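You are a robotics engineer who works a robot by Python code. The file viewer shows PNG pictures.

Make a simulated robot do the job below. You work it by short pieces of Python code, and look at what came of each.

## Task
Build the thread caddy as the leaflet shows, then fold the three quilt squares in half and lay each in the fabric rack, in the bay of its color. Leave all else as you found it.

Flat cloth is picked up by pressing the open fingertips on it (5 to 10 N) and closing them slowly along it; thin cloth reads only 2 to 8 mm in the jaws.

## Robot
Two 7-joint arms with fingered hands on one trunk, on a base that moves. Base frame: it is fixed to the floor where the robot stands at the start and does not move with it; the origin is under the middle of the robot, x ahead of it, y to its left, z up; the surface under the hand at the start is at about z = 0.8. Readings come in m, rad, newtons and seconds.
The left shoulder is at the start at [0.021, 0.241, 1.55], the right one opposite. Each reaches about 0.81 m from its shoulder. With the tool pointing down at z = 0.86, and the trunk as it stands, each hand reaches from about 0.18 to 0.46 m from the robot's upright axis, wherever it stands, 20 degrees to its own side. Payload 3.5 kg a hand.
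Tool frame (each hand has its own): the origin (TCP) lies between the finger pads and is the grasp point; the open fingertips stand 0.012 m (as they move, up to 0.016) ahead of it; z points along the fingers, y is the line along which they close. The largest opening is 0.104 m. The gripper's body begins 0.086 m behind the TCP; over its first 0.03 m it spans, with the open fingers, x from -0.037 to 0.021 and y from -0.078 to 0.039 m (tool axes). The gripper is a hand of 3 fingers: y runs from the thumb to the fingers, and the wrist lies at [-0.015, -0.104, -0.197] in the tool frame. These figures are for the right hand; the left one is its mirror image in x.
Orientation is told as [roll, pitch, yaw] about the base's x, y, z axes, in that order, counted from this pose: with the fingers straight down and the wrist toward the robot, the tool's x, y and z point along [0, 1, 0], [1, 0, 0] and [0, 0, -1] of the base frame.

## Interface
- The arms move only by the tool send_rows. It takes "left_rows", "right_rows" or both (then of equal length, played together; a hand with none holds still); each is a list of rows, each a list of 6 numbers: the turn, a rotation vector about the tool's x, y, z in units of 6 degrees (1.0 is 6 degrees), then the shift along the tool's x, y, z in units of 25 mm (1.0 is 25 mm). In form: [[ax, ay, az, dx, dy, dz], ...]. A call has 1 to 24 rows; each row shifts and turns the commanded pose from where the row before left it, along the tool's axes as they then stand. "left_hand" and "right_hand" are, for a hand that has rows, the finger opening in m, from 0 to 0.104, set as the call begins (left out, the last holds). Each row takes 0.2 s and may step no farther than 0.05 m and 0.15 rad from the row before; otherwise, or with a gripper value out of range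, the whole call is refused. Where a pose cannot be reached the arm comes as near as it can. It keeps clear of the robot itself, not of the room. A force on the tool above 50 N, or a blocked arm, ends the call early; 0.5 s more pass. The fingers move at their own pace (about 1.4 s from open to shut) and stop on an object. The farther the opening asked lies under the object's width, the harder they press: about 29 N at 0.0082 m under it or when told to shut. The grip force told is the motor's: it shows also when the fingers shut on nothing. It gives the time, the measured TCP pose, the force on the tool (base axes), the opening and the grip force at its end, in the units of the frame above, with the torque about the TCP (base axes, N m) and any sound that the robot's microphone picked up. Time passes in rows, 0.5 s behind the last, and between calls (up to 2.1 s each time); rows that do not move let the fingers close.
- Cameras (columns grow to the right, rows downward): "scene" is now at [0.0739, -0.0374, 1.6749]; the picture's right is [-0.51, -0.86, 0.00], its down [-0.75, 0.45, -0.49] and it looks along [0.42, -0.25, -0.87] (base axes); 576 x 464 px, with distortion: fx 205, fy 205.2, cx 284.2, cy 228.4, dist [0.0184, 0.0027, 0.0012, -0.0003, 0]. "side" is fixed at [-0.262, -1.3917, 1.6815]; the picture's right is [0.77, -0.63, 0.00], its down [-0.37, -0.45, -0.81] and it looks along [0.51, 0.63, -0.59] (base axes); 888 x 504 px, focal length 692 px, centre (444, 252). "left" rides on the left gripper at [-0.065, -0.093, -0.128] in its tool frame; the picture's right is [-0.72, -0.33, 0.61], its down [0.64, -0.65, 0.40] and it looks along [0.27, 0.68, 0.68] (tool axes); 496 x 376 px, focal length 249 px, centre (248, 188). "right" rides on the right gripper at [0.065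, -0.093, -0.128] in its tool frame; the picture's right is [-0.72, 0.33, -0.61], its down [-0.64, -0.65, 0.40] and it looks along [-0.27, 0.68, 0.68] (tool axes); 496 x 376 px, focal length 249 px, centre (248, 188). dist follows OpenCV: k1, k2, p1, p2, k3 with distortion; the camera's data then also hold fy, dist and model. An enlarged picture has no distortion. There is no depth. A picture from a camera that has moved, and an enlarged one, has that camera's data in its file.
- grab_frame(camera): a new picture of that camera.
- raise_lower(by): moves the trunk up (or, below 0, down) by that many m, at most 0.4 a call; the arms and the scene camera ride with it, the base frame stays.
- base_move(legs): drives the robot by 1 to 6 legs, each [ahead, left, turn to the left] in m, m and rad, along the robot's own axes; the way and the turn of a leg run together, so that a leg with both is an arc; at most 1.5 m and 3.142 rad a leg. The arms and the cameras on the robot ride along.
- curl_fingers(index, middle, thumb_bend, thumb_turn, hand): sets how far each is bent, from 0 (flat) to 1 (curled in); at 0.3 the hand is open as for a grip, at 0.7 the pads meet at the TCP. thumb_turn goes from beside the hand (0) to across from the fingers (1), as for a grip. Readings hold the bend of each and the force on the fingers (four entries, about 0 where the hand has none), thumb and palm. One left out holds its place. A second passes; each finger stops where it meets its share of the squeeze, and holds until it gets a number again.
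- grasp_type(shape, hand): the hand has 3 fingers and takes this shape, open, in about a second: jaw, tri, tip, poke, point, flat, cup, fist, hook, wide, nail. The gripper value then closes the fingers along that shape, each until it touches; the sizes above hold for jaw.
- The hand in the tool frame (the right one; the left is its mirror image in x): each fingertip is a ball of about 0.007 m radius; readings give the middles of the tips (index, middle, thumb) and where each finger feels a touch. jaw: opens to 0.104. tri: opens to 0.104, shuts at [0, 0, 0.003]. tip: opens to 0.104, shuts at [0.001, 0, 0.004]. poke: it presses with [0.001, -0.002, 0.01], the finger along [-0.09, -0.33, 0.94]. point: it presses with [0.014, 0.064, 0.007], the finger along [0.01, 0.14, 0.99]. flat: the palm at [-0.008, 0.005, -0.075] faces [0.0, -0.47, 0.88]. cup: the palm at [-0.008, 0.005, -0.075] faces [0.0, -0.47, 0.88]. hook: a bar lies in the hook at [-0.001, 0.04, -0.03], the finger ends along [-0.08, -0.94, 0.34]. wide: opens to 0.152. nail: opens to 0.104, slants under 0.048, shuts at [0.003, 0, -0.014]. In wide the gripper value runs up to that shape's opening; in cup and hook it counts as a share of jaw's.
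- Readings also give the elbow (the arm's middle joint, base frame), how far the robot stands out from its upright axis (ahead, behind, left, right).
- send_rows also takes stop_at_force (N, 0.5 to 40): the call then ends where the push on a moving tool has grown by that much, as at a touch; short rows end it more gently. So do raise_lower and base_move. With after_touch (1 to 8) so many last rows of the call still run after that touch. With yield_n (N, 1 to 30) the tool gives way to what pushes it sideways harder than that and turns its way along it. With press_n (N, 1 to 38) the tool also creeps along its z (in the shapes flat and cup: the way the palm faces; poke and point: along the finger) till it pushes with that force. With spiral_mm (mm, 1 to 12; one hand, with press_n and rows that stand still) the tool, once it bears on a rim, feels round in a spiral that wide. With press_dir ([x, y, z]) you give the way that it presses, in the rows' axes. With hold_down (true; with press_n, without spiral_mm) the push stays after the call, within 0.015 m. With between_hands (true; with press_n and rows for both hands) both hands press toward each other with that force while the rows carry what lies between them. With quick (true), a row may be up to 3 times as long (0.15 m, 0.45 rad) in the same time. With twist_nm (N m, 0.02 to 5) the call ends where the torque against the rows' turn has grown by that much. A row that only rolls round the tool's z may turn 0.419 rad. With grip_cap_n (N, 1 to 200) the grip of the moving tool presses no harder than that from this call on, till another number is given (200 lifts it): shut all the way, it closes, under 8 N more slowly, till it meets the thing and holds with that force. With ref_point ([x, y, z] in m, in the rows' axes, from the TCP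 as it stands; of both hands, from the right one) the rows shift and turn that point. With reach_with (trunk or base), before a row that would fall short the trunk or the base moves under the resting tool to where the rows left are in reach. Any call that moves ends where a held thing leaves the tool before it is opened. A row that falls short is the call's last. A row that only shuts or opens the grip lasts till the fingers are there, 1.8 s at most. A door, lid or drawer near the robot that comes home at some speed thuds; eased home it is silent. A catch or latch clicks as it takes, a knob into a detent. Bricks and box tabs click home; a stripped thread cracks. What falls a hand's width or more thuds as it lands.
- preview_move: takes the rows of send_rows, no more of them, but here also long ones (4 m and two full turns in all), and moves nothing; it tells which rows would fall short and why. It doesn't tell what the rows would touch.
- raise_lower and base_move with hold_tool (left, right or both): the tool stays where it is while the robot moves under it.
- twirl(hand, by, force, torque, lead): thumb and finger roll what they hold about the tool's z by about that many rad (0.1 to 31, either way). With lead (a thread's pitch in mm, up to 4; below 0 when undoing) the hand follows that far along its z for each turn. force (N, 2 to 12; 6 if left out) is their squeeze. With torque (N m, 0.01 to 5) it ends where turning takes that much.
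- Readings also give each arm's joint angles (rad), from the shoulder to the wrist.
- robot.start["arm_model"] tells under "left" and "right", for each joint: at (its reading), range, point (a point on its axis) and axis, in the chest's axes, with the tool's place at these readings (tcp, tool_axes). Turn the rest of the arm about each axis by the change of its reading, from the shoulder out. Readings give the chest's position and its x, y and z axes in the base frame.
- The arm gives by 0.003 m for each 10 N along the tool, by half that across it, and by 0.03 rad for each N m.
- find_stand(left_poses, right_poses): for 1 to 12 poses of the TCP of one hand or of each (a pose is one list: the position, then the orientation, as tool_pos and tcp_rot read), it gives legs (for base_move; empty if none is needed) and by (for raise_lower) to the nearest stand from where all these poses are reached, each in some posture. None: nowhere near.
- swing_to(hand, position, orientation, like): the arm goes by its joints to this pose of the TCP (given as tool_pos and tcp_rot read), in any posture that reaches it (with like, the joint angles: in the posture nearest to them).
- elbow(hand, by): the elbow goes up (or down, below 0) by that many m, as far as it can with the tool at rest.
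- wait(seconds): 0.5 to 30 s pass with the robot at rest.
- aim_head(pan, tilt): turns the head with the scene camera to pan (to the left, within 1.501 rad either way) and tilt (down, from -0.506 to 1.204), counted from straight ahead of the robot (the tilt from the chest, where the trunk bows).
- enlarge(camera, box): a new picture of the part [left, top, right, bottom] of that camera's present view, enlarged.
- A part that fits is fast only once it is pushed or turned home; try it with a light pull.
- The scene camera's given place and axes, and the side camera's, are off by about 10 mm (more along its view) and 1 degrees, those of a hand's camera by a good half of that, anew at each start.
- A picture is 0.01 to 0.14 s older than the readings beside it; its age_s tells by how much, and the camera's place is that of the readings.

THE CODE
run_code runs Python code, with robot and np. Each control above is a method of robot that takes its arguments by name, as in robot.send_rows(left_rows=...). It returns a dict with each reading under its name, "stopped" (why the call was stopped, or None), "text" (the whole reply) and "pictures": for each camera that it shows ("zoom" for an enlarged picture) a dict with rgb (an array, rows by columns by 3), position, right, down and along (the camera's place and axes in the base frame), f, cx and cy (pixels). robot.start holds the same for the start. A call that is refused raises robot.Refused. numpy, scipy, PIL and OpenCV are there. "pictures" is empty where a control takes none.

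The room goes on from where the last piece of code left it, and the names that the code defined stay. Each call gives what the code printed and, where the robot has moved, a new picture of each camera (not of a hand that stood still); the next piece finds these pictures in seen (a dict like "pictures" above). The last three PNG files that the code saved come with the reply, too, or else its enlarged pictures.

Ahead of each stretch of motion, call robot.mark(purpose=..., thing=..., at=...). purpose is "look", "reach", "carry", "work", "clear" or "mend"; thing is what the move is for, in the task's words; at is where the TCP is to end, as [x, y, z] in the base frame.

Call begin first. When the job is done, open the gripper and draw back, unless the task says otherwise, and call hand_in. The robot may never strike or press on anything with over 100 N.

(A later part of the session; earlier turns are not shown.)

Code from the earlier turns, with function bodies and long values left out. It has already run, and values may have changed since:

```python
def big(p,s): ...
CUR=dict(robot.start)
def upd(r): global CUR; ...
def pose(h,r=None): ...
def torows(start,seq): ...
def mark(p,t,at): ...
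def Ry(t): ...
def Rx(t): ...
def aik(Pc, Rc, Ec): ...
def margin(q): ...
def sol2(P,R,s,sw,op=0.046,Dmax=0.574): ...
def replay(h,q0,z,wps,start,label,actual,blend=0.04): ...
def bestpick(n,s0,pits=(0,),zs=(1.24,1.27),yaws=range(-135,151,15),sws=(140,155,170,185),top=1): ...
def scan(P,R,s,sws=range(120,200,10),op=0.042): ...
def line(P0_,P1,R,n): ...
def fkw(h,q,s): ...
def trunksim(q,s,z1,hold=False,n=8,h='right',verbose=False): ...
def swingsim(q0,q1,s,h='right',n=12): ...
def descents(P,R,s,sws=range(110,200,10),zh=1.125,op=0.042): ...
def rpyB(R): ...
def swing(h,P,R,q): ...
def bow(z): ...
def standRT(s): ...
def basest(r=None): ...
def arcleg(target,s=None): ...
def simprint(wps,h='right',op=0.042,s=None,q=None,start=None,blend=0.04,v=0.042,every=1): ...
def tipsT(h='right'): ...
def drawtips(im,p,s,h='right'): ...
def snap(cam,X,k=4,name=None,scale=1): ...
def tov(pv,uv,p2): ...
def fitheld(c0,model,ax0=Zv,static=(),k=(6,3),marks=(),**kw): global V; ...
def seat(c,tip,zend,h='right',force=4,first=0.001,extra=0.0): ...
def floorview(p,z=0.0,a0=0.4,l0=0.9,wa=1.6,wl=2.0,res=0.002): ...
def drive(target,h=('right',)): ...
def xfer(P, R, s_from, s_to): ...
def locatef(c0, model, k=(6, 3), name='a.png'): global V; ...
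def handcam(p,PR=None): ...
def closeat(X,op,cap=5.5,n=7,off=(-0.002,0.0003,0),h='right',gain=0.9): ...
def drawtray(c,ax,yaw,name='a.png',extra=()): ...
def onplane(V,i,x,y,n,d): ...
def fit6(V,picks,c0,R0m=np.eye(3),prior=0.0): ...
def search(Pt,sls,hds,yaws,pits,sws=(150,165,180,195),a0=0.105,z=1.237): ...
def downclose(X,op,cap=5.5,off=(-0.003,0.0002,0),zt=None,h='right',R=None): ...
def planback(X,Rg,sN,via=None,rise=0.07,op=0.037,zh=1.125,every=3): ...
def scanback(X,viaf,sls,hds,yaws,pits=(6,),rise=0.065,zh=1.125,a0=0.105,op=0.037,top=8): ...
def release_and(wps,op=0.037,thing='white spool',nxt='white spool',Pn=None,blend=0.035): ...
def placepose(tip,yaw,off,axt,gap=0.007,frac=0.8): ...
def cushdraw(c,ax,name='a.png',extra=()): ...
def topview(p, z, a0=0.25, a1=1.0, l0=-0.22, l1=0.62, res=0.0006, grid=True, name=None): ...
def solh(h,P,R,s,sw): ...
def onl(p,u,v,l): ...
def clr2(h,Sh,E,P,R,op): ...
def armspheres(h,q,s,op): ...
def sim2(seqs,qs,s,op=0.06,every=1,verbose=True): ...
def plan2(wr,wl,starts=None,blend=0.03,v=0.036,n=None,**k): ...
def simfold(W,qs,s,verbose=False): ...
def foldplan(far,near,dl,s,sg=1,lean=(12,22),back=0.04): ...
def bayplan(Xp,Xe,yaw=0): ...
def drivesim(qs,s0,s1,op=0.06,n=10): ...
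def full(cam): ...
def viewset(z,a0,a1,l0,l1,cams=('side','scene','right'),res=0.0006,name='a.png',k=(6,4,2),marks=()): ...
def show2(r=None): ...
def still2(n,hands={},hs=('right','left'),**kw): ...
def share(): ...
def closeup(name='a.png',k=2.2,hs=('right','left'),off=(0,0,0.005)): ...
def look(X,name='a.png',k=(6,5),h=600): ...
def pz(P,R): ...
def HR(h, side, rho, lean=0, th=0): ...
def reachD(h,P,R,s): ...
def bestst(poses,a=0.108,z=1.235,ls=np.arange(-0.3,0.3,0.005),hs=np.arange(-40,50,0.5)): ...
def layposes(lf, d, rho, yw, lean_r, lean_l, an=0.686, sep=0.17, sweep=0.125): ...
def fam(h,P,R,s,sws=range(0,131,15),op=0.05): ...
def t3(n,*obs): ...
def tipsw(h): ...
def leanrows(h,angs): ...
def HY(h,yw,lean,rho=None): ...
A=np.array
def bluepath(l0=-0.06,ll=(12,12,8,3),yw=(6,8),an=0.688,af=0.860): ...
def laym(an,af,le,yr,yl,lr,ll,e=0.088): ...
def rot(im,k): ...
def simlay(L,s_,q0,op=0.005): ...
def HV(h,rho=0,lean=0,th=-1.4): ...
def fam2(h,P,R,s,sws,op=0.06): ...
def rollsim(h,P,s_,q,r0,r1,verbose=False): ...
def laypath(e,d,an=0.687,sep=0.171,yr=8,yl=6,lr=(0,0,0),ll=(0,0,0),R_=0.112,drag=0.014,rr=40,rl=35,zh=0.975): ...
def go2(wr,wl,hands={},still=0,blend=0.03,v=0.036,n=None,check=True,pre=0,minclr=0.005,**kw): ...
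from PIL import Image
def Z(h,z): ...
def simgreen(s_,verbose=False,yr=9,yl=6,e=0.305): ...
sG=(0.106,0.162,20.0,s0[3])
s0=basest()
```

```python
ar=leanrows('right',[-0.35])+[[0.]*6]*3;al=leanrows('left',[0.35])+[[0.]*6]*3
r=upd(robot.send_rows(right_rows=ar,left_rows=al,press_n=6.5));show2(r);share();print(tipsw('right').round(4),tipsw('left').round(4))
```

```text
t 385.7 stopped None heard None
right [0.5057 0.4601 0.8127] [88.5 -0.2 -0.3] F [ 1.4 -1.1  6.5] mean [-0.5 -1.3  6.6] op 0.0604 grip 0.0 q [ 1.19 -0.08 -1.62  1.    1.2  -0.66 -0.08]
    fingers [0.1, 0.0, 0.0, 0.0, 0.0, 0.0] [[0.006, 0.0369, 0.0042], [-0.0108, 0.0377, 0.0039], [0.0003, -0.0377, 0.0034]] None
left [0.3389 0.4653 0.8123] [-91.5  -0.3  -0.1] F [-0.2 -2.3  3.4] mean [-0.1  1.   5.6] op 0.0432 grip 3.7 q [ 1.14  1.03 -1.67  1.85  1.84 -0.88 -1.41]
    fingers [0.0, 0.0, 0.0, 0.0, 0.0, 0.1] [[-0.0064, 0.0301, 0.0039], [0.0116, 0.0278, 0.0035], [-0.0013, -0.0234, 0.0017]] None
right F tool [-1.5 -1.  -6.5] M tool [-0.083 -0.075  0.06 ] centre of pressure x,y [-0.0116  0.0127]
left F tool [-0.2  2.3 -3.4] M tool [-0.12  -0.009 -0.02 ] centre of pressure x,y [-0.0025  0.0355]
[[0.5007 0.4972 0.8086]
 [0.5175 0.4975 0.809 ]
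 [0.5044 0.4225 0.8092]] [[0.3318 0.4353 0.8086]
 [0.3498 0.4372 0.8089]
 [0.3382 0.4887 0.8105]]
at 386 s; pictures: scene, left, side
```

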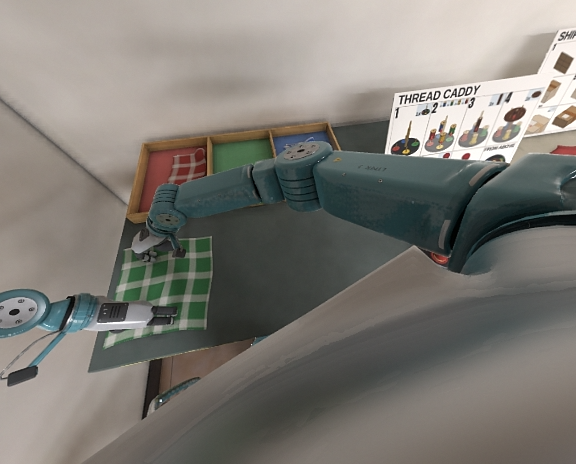

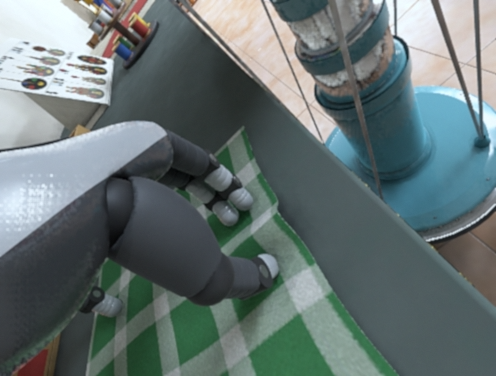

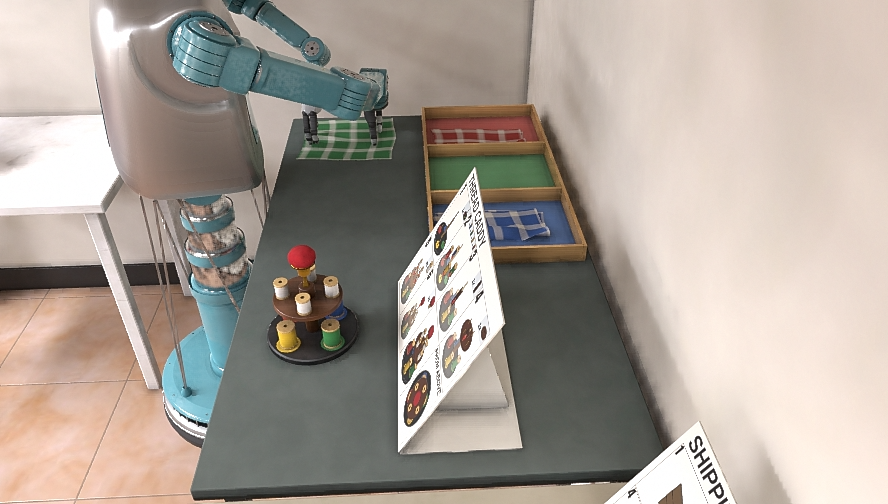

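```python
print(r['text'][:1800])
closeup('a.png')
viewset(0.803,0.27,0.60,0.30,0.63,cams=('scene','right','left'),res=0.00055,name='b.png',k=(4,2,2),marks=[tuple(t[:2]) for h in('right','left') for t in tipsw(h)])
```

```text
clock: 385.7
left_tool_pos: [0.5477, 0.1772, 0.8123]
left_tcp_rot: [-0.002, -0.006, -2.225]
left_force: [-1.5, -1.7, 3.4]
left_mean force: [-0.14, 1.0, 5.63]
left_moment: [-0.09, 0.08, 0.02]
left_opening: 0.0432
left_gripper_force: 3.7
left_shape: jaw
left_bend: [0.52, 0.54, 0.56, 1.0]
left_finger forces: [0.0, 0.0, 0.0, 0.0, 0.0, 0.1]
left_fingertips: [[-0.0064, 0.0301, 0.0039], [0.0116, 0.0278, 0.0035], [-0.0013, -0.0234, 0.0017]]
left_joint angles: [1.138, 1.031, -1.67, 1.852, 1.841, -0.885, -1.41]
left_elbow: [0.5155, 0.4733, 1.1387]
right_tool_pos: [0.6796, 0.075, 0.8127]
right_tcp_rot: [-0.005, -0.003, 0.916]
right_force: [0.5, -1.7, 6.5]
right_mean force: [-0.46, -1.26, 6.63]
right_moment: [0.02, -0.11, -0.06]
right_opening: 0.0604
right_gripper_force: 0.0
right_shape: jaw
right_bend: [0.47, 0.47, 0.47, 1.0]
right_finger forces: [0.1, 0.0, 0.0, 0.0, 0.0, 0.0]
right_fingertips: [[0.006, 0.0369, 0.0042], [-0.0108, 0.0377, 0.0039], [0.0003, -0.0377, 0.0034]]
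right_joint angles: [1.19, -0.08, -1.623, 0.997, 1.204, -0.66, -0.079]
right_elbow: [0.4384, -0.2046, 1.0939]
left joints allow a turn about the tool's z of: [3.142, -0.698]
right joints allow a turn about the tool's z of: [0.0, -0.349]
trunk travel left (down, up): [-0.329, 0.425]
robot x, y, heading: [0.1773, 0.0686, -0.274]
stands out: [0.523, 0.24, 0.551, 0.298]
chest position: [0.2147, 0.0544, 1.2357]
chest axes: [[0.956, -0.2742, -0.1042], [0.2758, 0.9612, 0.0006], [0.1, -0.0293, 0.9946]]
head pan, tilt: [-0.539, 1.063]
at 386 s; pictures: a.png, b.png
```

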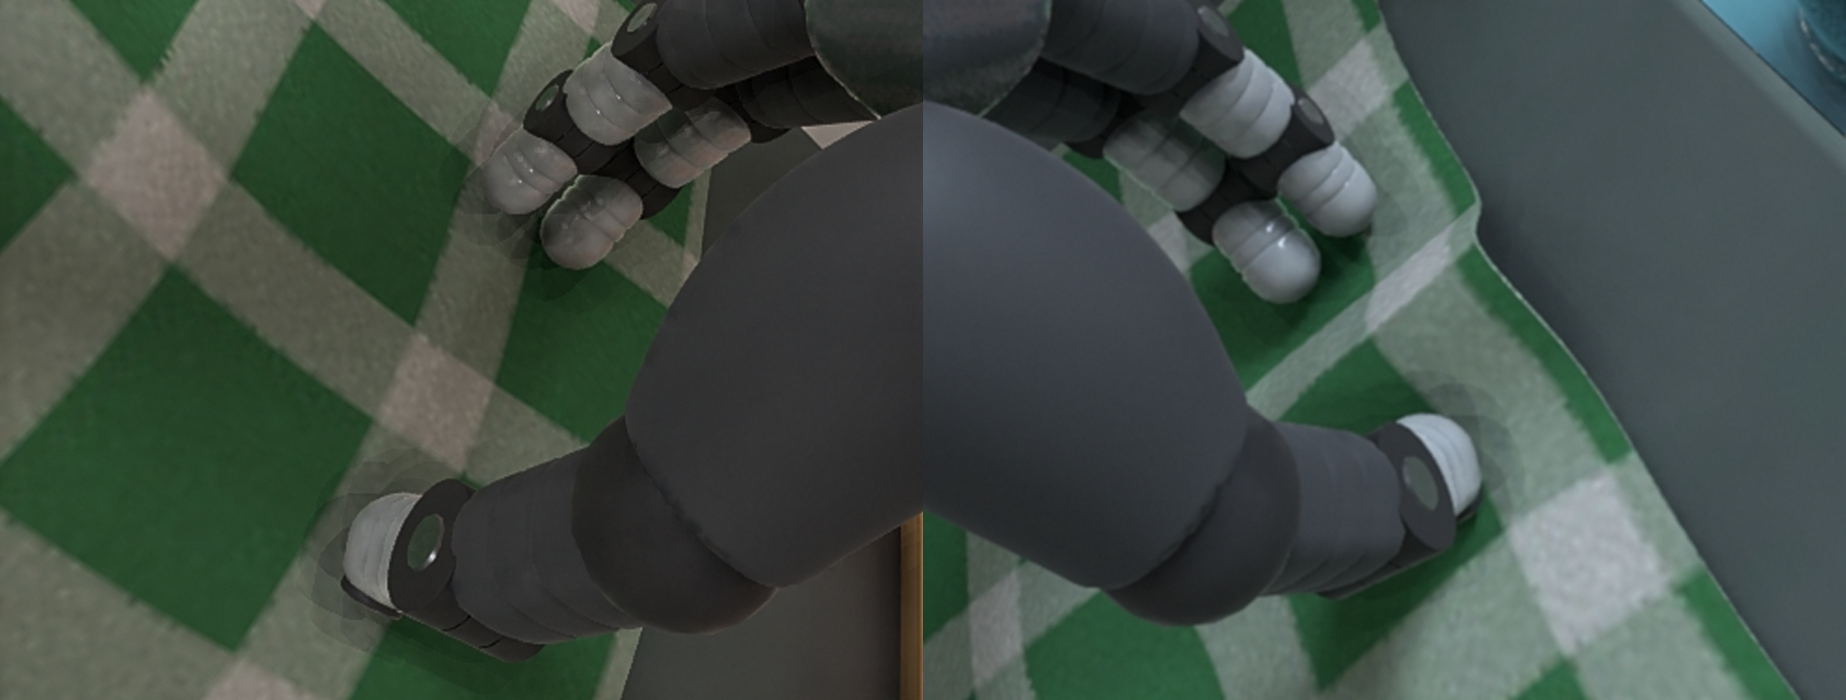

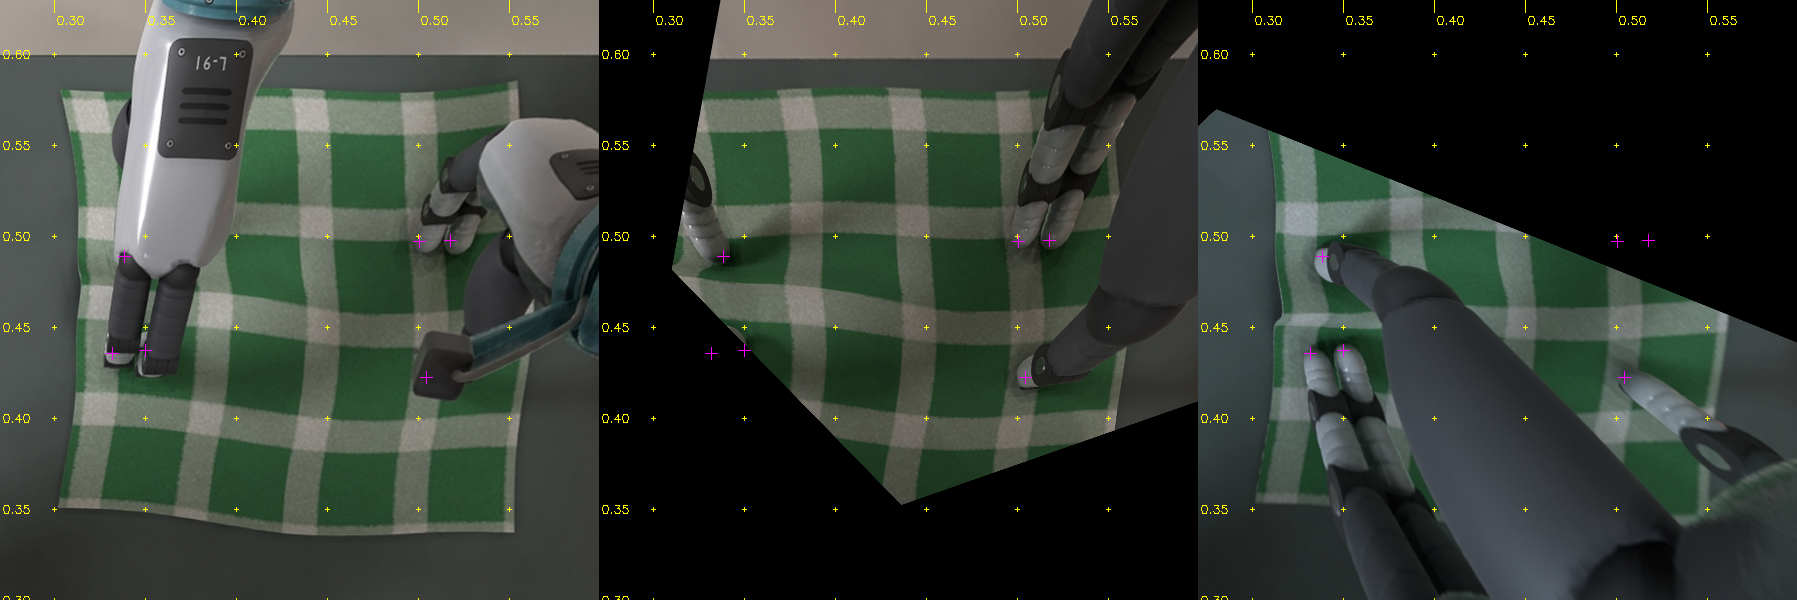

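```python
al=leanrows('left',[0.8])+[[0.]*6]*13;ar=[[0.]*6]*14
r=upd(robot.send_rows(right_rows=ar,left_rows=al,right_hand=0.0,left_hand=0.0,press_n=6.5,grip_cap_n=18));show2(r);share();print(tipsw('right').round(4),tipsw('left').round(4))
closeup('a.png')
viewset(0.803,0.27,0.60,0.30,0.63,cams=('side','scene'),res=0.00045,name='b.png',k=(6,4),marks=[tuple(t[:2]) for h in('right','left') for t in tipsw(h)])
```

```text
t 389.1 stopped None heard None
right [0.5057 0.4605 0.8124] [88.7  0.  -0.2] F [0.8 0.4 8.8] mean [0.9 1.  6.5] op 0.0191 grip 17.6 q [ 1.19 -0.09 -1.62  0.99  1.21 -0.66 -0.09]
    fingers [0.1, 0.0, 0.0, 0.0, 0.0, 0.0] [[0.0062, 0.0139, 0.0013], [-0.0099, 0.0003, 0.0017], [0.0013, -0.0146, 0.0006]] None
left [0.3384 0.4677 0.8114] [-91.5  -0.9   0. ] F [0.  2.4 7.6] mean [0.8 1.6 6.9] op 0.0079 grip 17.9 q [ 1.13  1.04 -1.66  1.84  1.86 -0.89 -1.43]
    fingers [0.1, 0.0, 0.1, 0.1, 0.1, 0.0] [[-0.0065, 0.011, 0.0043], [0.0102, 0.0079, 0.0032], [-0.0027, -0.0037, 0.0004]] None
right F tool [-0.8  0.5 -8.8] M tool [ 0.077 -0.097 -0.01 ] centre of pressure x,y [-0.011  -0.0088]
left F tool [-0.  -2.2 -7.6] M tool [ 0.035 -0.053  0.039] centre of pressure x,y [-0.0069 -0.0046]
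[[0.4998 0.4745 0.8111]
 [0.5156 0.4606 0.8107]
 [0.5041 0.4459 0.8118]] [[0.3316 0.4568 0.8073]
 [0.3484 0.4595 0.8083]
 [0.3358 0.4715 0.8109]]
at 390 s; pictures: scene, right, left, side, a.png, b.png
```

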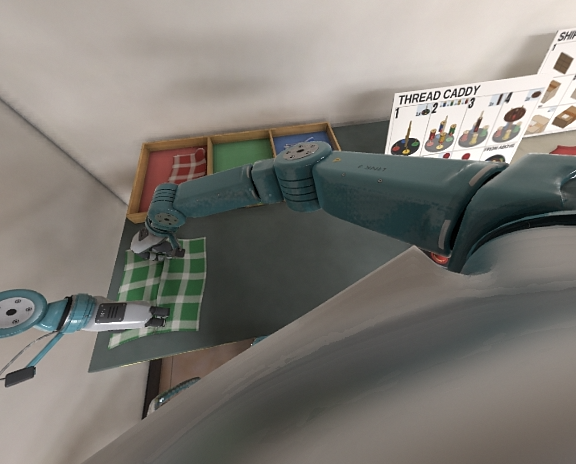

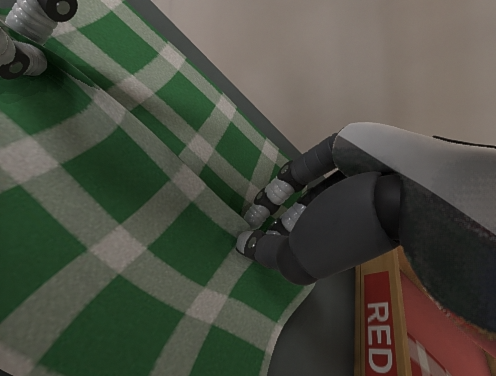

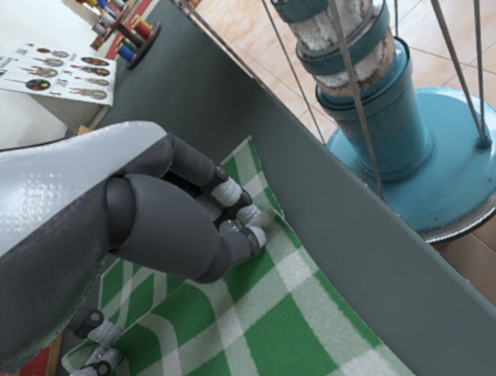

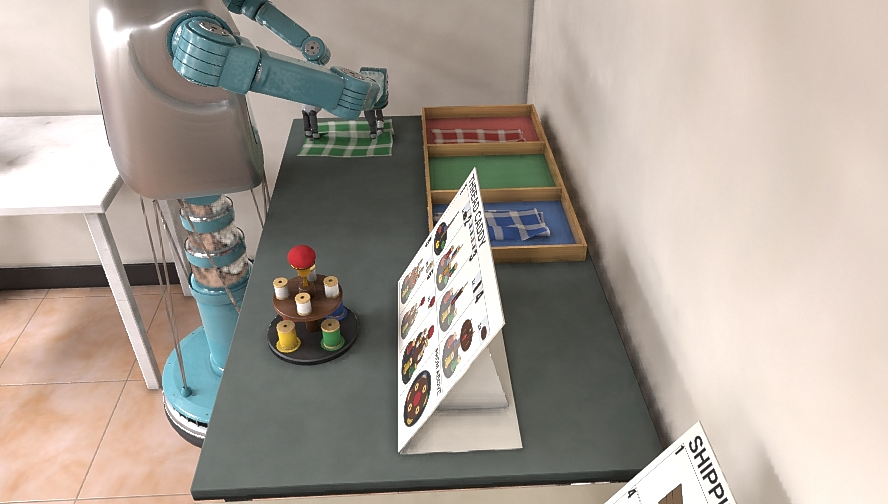

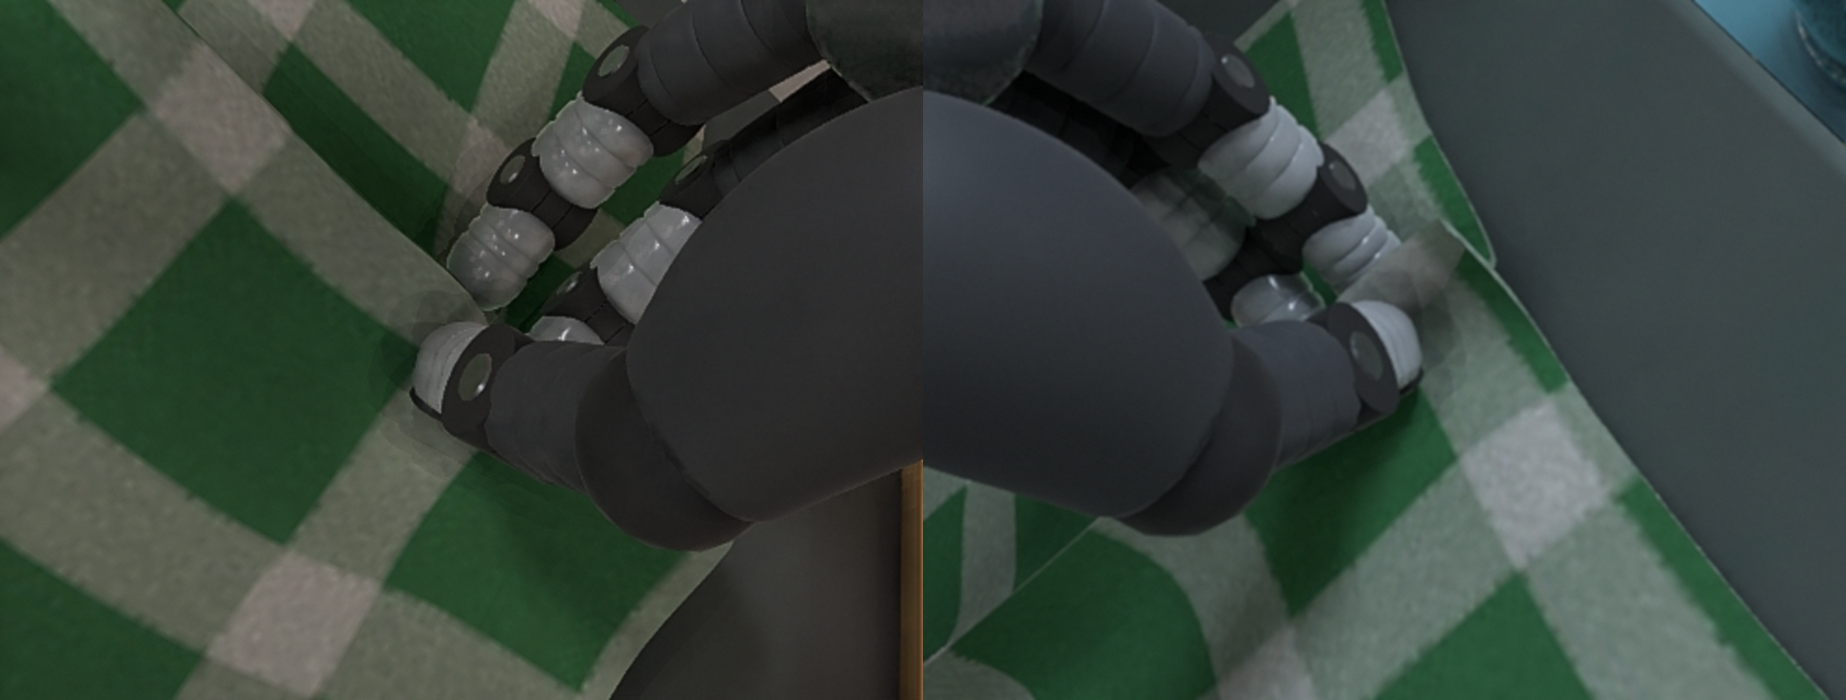

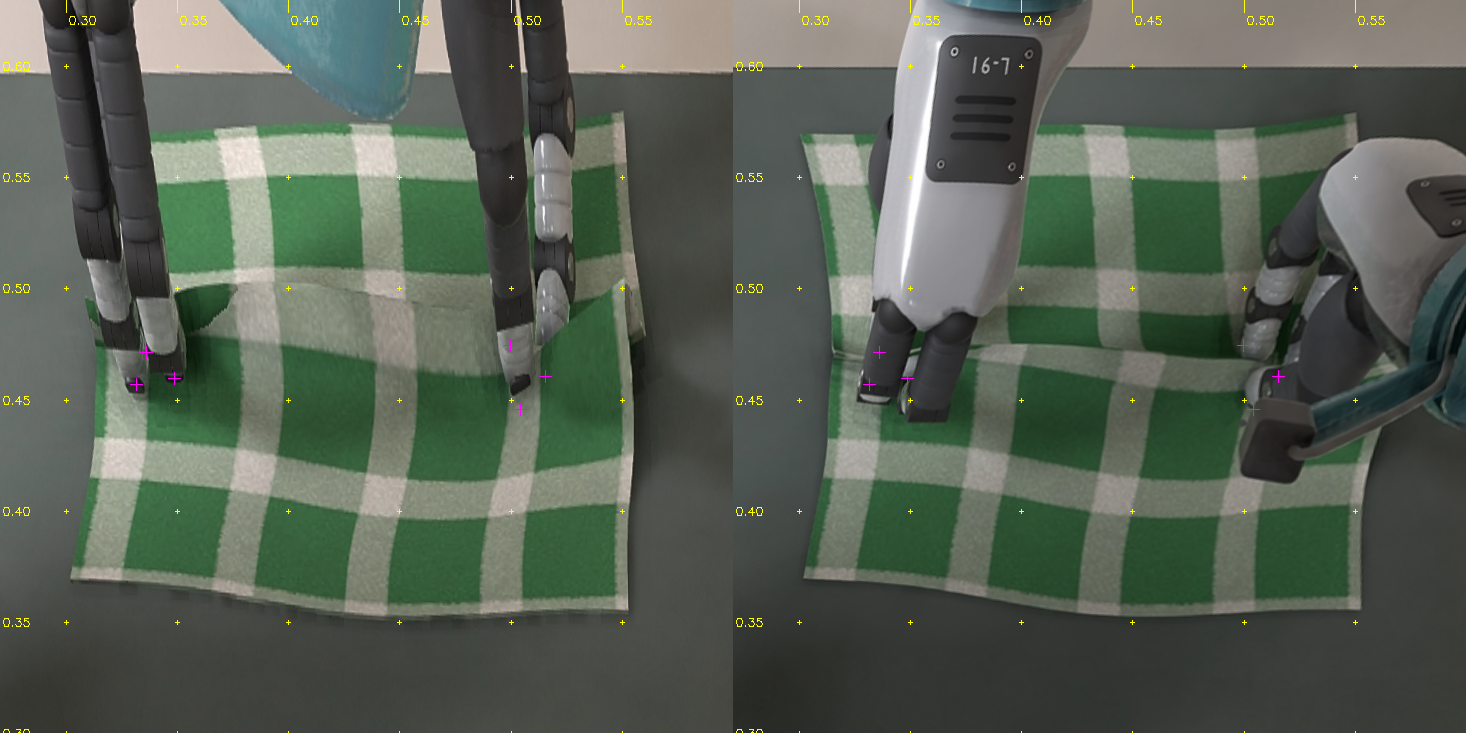

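```python
look(A([0.50,0.46,0.815]),'a.png',k=(9,7),h=620)
p=snap('left',A([0.50,0.46,0.815]),3);Image.fromarray(big(p,700/p['rgb'].shape[0])).save('b.png')
rr=robot.grab_frame(camera='right');print({k:rr[k] for k in rr if k in('clock','right_opening','right_fingertips','left_opening','left_fingertips','right_force')})
```

```text
{}
at 390 s; pictures: a.png, b.png
```

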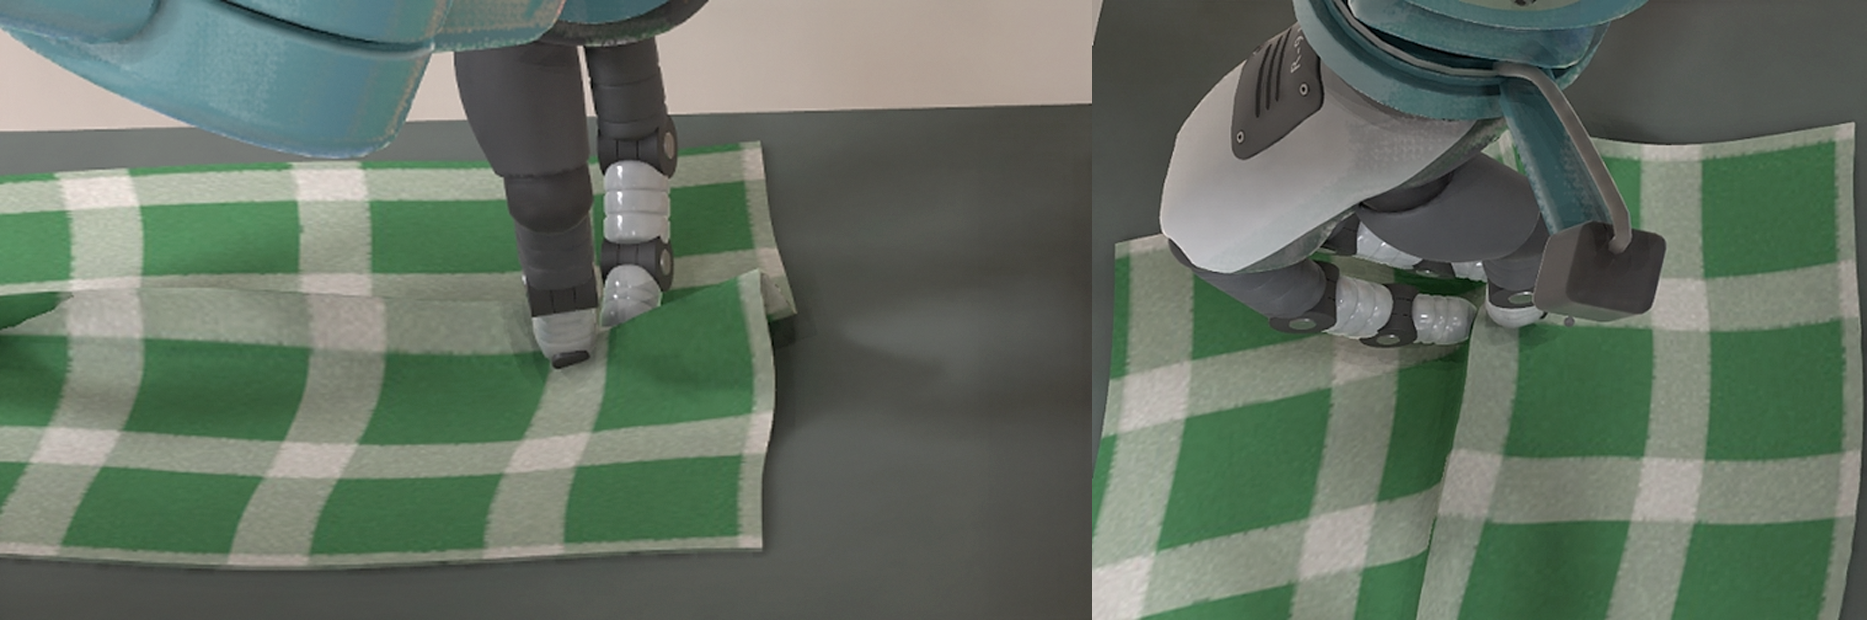

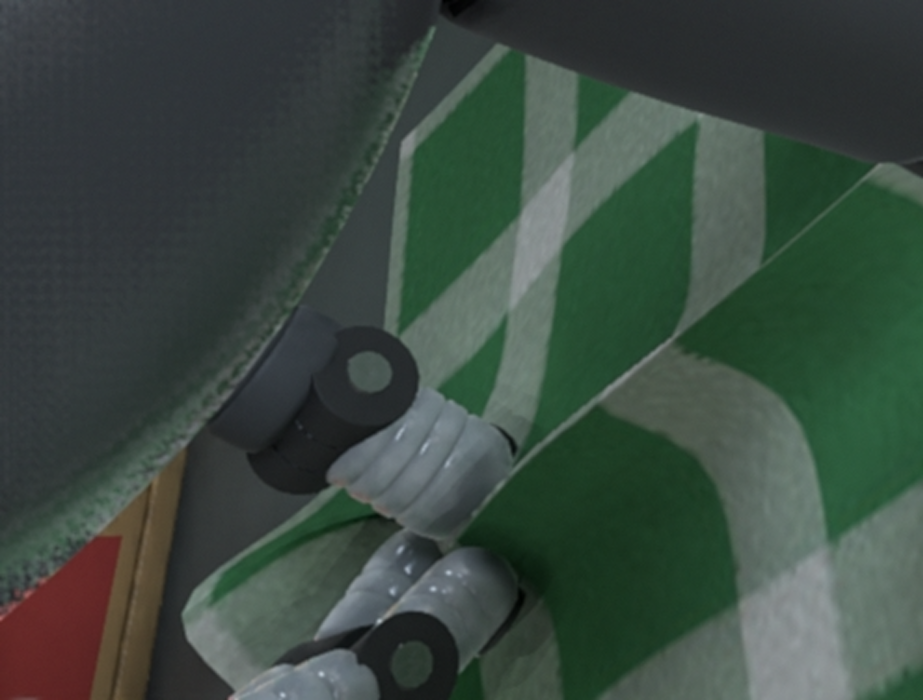

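```python
mark('mend','green quilt square',Z('right',0.823))
P,R=pose('right')
rows=torows((P,R),[(P+[0,0,0.006],R),(P+[0,0,0.0115],R)])
r=upd(robot.send_rows(right_rows=rows+[[0.]*6]*1,right_hand=0.05));show2(r);print(tipsw('right').round(4))
look(A([0.50,0.46,0.815]),'a.png',k=(9,7),h=620)
p=snap('left',A([0.50,0.46,0.815]),3);p2=snap('right',A([0.505,0.46,0.815]),2.2);Image.fromarray(np.hstack([big(x,700/x['rgb'].shape[0])[:699] for x in(p,p2)])).save('b.png')
```

```text
t 391.7 stopped None heard None
right [0.5068 0.4599 0.8197] [88.6  0.2 -0.1] F [ 0.2  0.6 -0.7] mean [0] op 0.0495 grip 0.1 q [ 1.2  -0.07 -1.62  1.02  1.2  -0.68 -0.06]
    fingers [0.0, 0.1, 0.0, 0.1, 0.1, 0.1] [[0.0057, 0.0318, 0.0038], [-0.0107, 0.0325, 0.0044], [0.0004, -0.034, 0.0021]] None
left [0.3384 0.4679 0.8115] [-91.5  -1.    0. ] F [0.3 2.5 6.8] mean [0] op 0.0079 grip 17.9 q [ 1.13  1.04 -1.66  1.84  1.86 -0.89 -1.43]
    fingers [0.0, 0.0, 0.0, 0.0, 0.0, 0.1] [[-0.0065, 0.011, 0.0043], [0.0102, 0.0079, 0.0032], [-0.0027, -0.0037, 0.0004]] None
[[0.5018 0.4918 0.8158]
 [0.5183 0.4921 0.8152]
 [0.5055 0.4259 0.8177]]
at 392 s; pictures: scene, right, side, a.png, b.png
```

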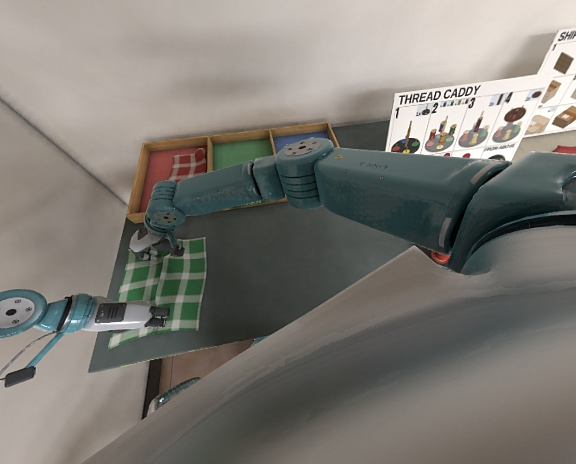

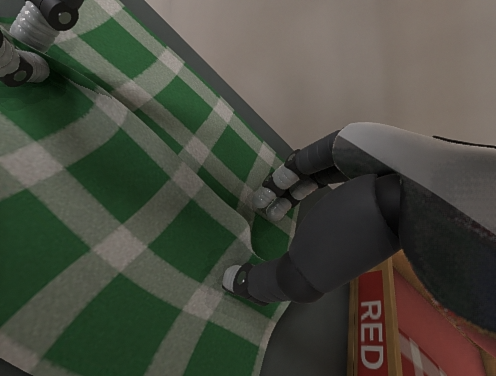

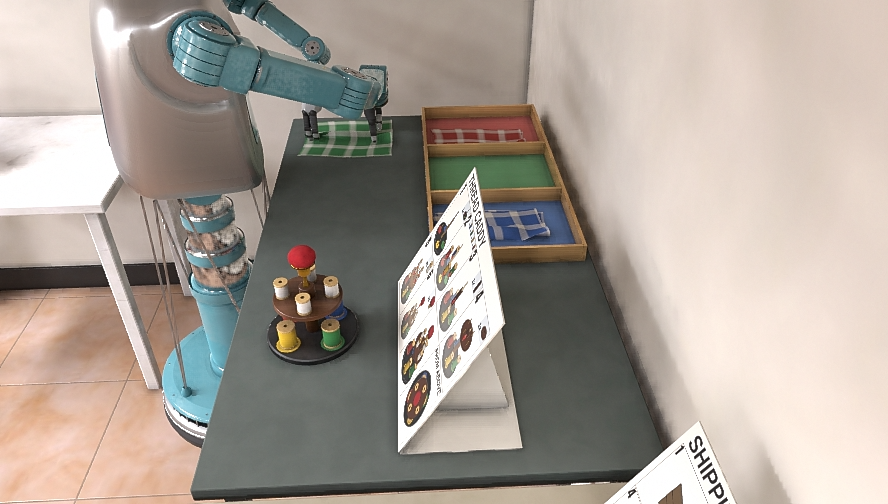

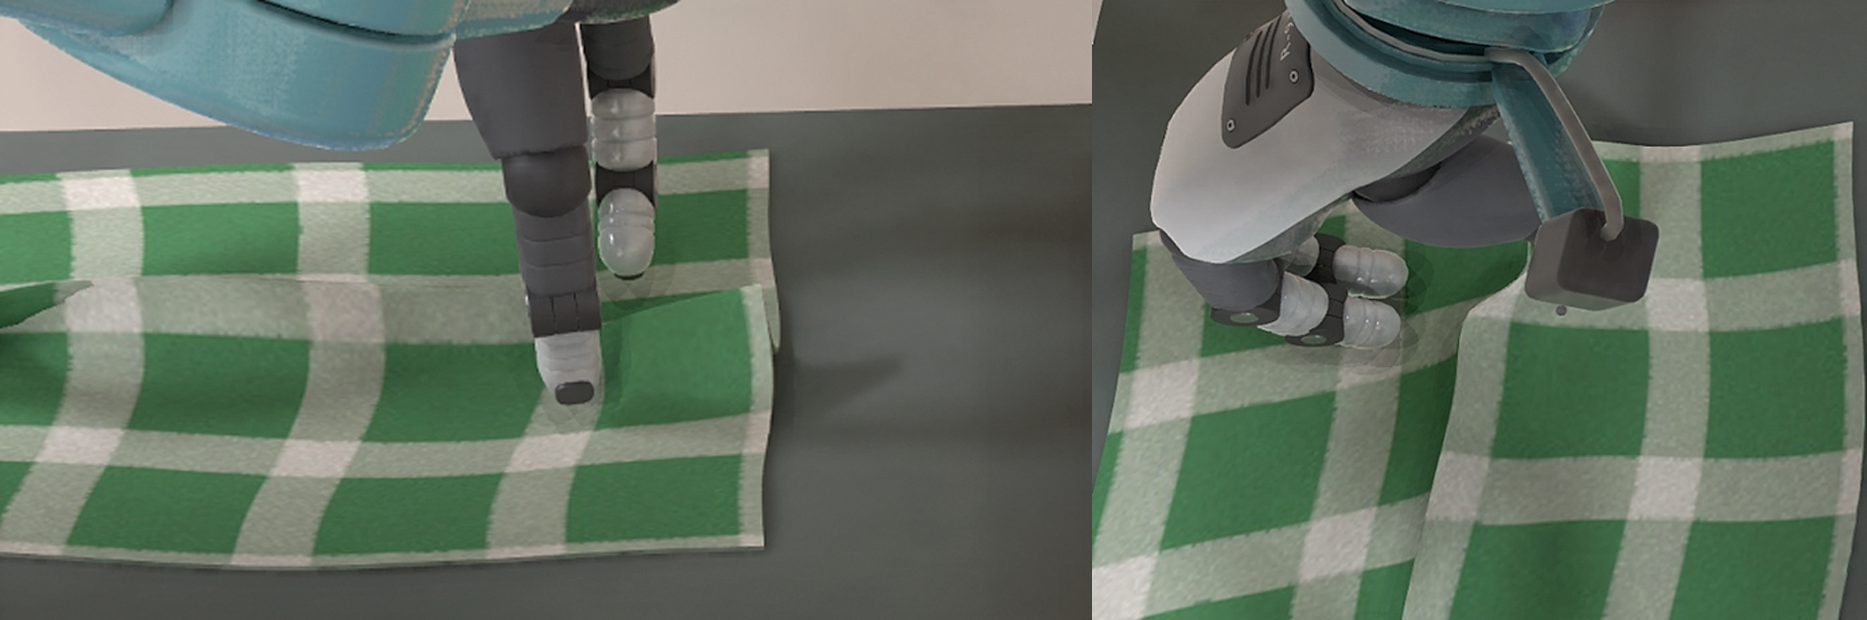

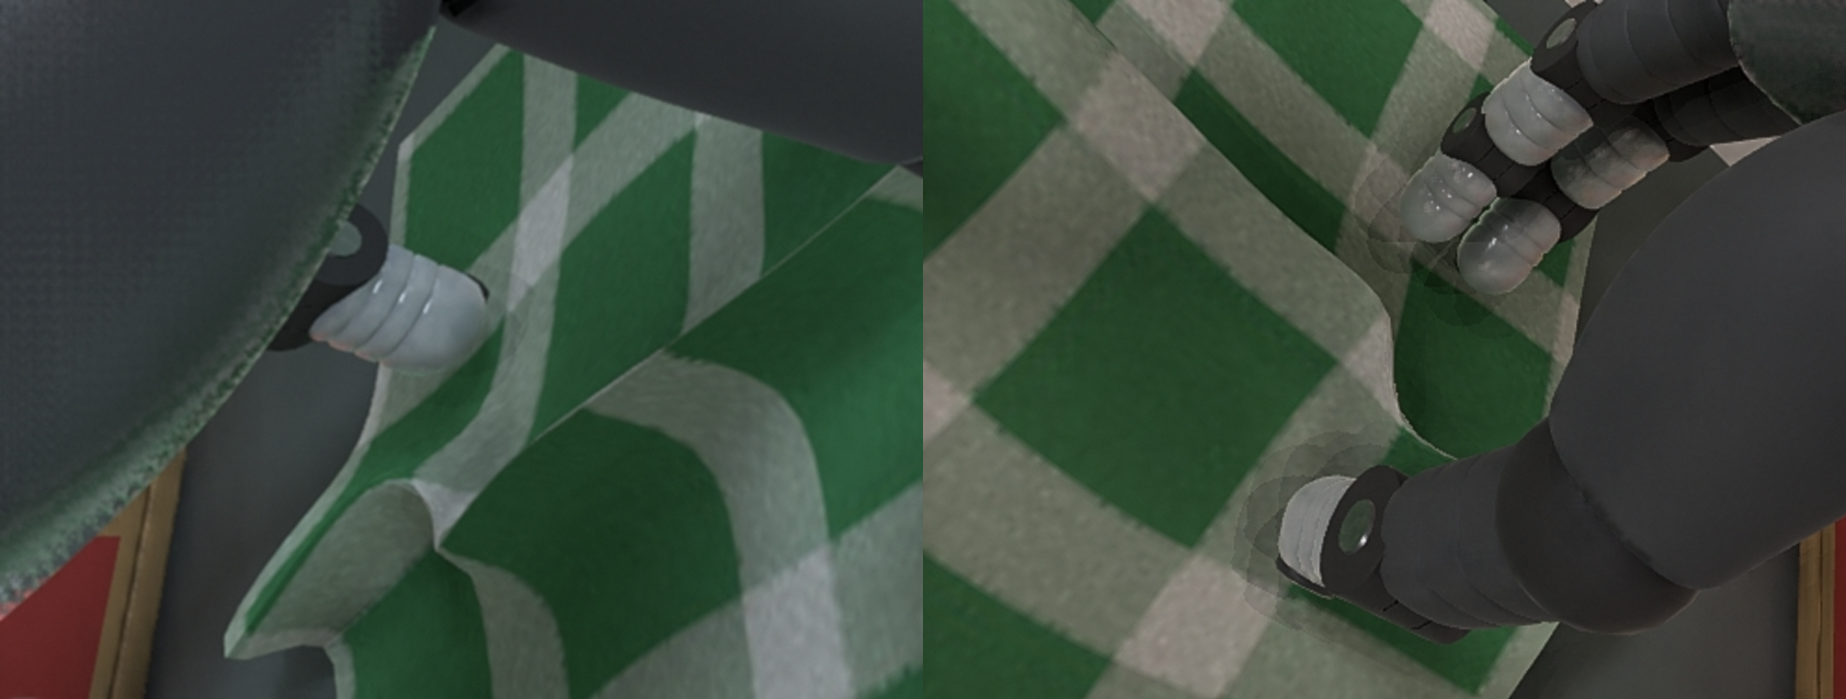

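```python
viewset(0.803,0.27,0.60,0.32,0.61,cams=('side','scene','right'),res=0.00055,name='a.png',k=(6,4,2))
viewset(0.821,0.40,0.59,0.40,0.53,cams=('side','scene','right'),res=0.0003,name='b.png',k=(8,6,2))
```

```text
at 392 s; pictures: a.png, b.png
```

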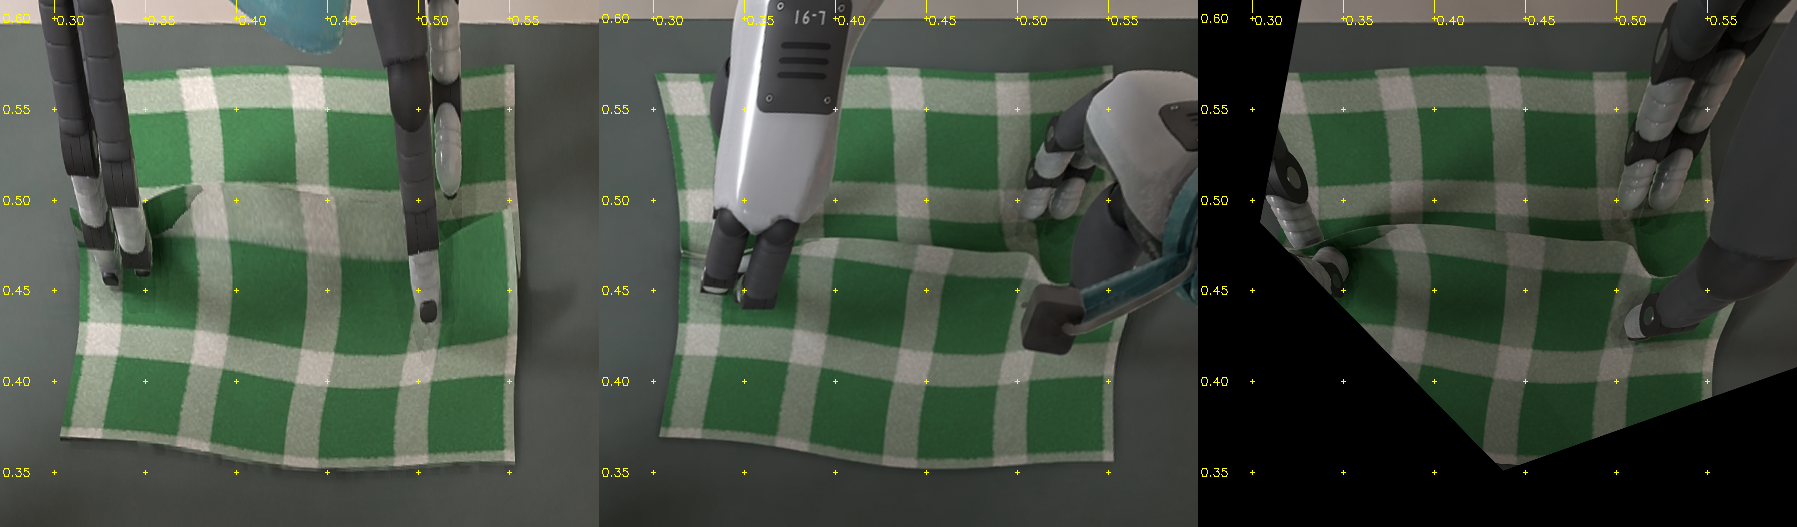

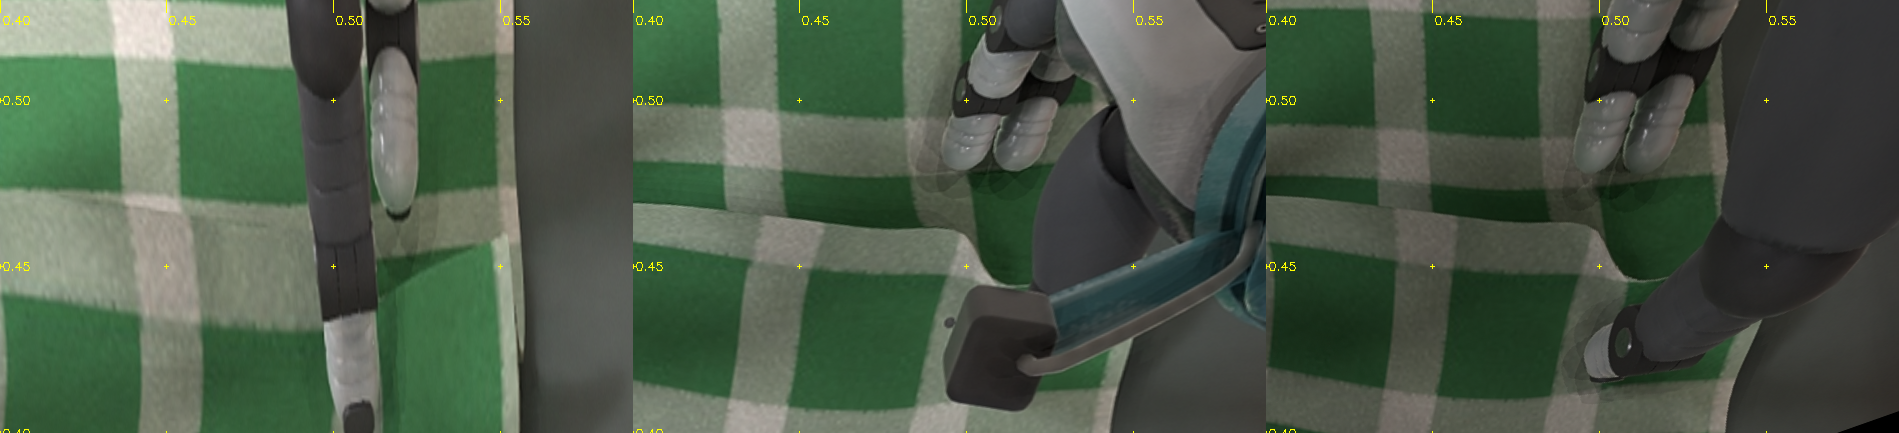

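```python
mark('mend','green quilt square',A([0.484,0.4625,0.813]))
P,R=pose('right');R1=HV('right',0,0.3)
rows=torows((P,R),[(A([0.495,0.4615,0.8195]),R1),(A([0.484,0.4625,0.8175]),R1)])
r=upd(robot.send_rows(right_rows=rows,right_hand=0.056));print(r['stopped'])
if not r['stopped']:
    r=still2(6,hs=('right',),press_n=7.5);share();print(tipsw('right').round(4))
closeup('a.png')
```

```text
None
t 394.1 stopped None heard None
right [0.4817 0.4646 0.8113] [88.6  0.1  0.1] F [ 1.1 -0.9  6.8] mean [ 0.2 -0.2  5. ] op 0.0554 grip 0.1 q [ 1.18 -0.08 -1.63  1.07  1.12 -0.68  0.03]
    fingers [0.0, 0.1, 0.0, 0.0, 0.1, 0.0] [[0.0053, 0.0355, 0.0046], [-0.011, 0.0339, 0.0037], [0.0008, -0.036, 0.0032]] None
left [0.3383 0.4678 0.8115] [-91.5  -0.9   0. ] F [0.  3.2 6.9] mean [1.2 2.7 6.8] op 0.0079 grip 17.4 q [ 1.13  1.04 -1.66  1.84  1.86 -0.89 -1.43]
    fingers [0.0, 0.0, 0.0, 0.0, 0.1, 0.0] [[-0.0065, 0.011, 0.0043], [0.0102, 0.0079, 0.0032], [-0.0027, -0.0037, 0.0004]] None
right F tool [-1.2 -0.9 -6.8] M tool [-0.135 -0.111 -0.   ] centre of pressure x,y [-0.0163  0.0199]
left F tool [-0.1 -3.1 -7. ] M tool [ 0.074 -0.019  0.02 ] centre of pressure x,y [-0.0027 -0.0106]
[[0.4773 0.5002 0.8067]
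 [0.4935 0.4982 0.8075]
 [0.48   0.4286 0.8081]]
at 394 s; pictures: scene, right, side, a.png
```

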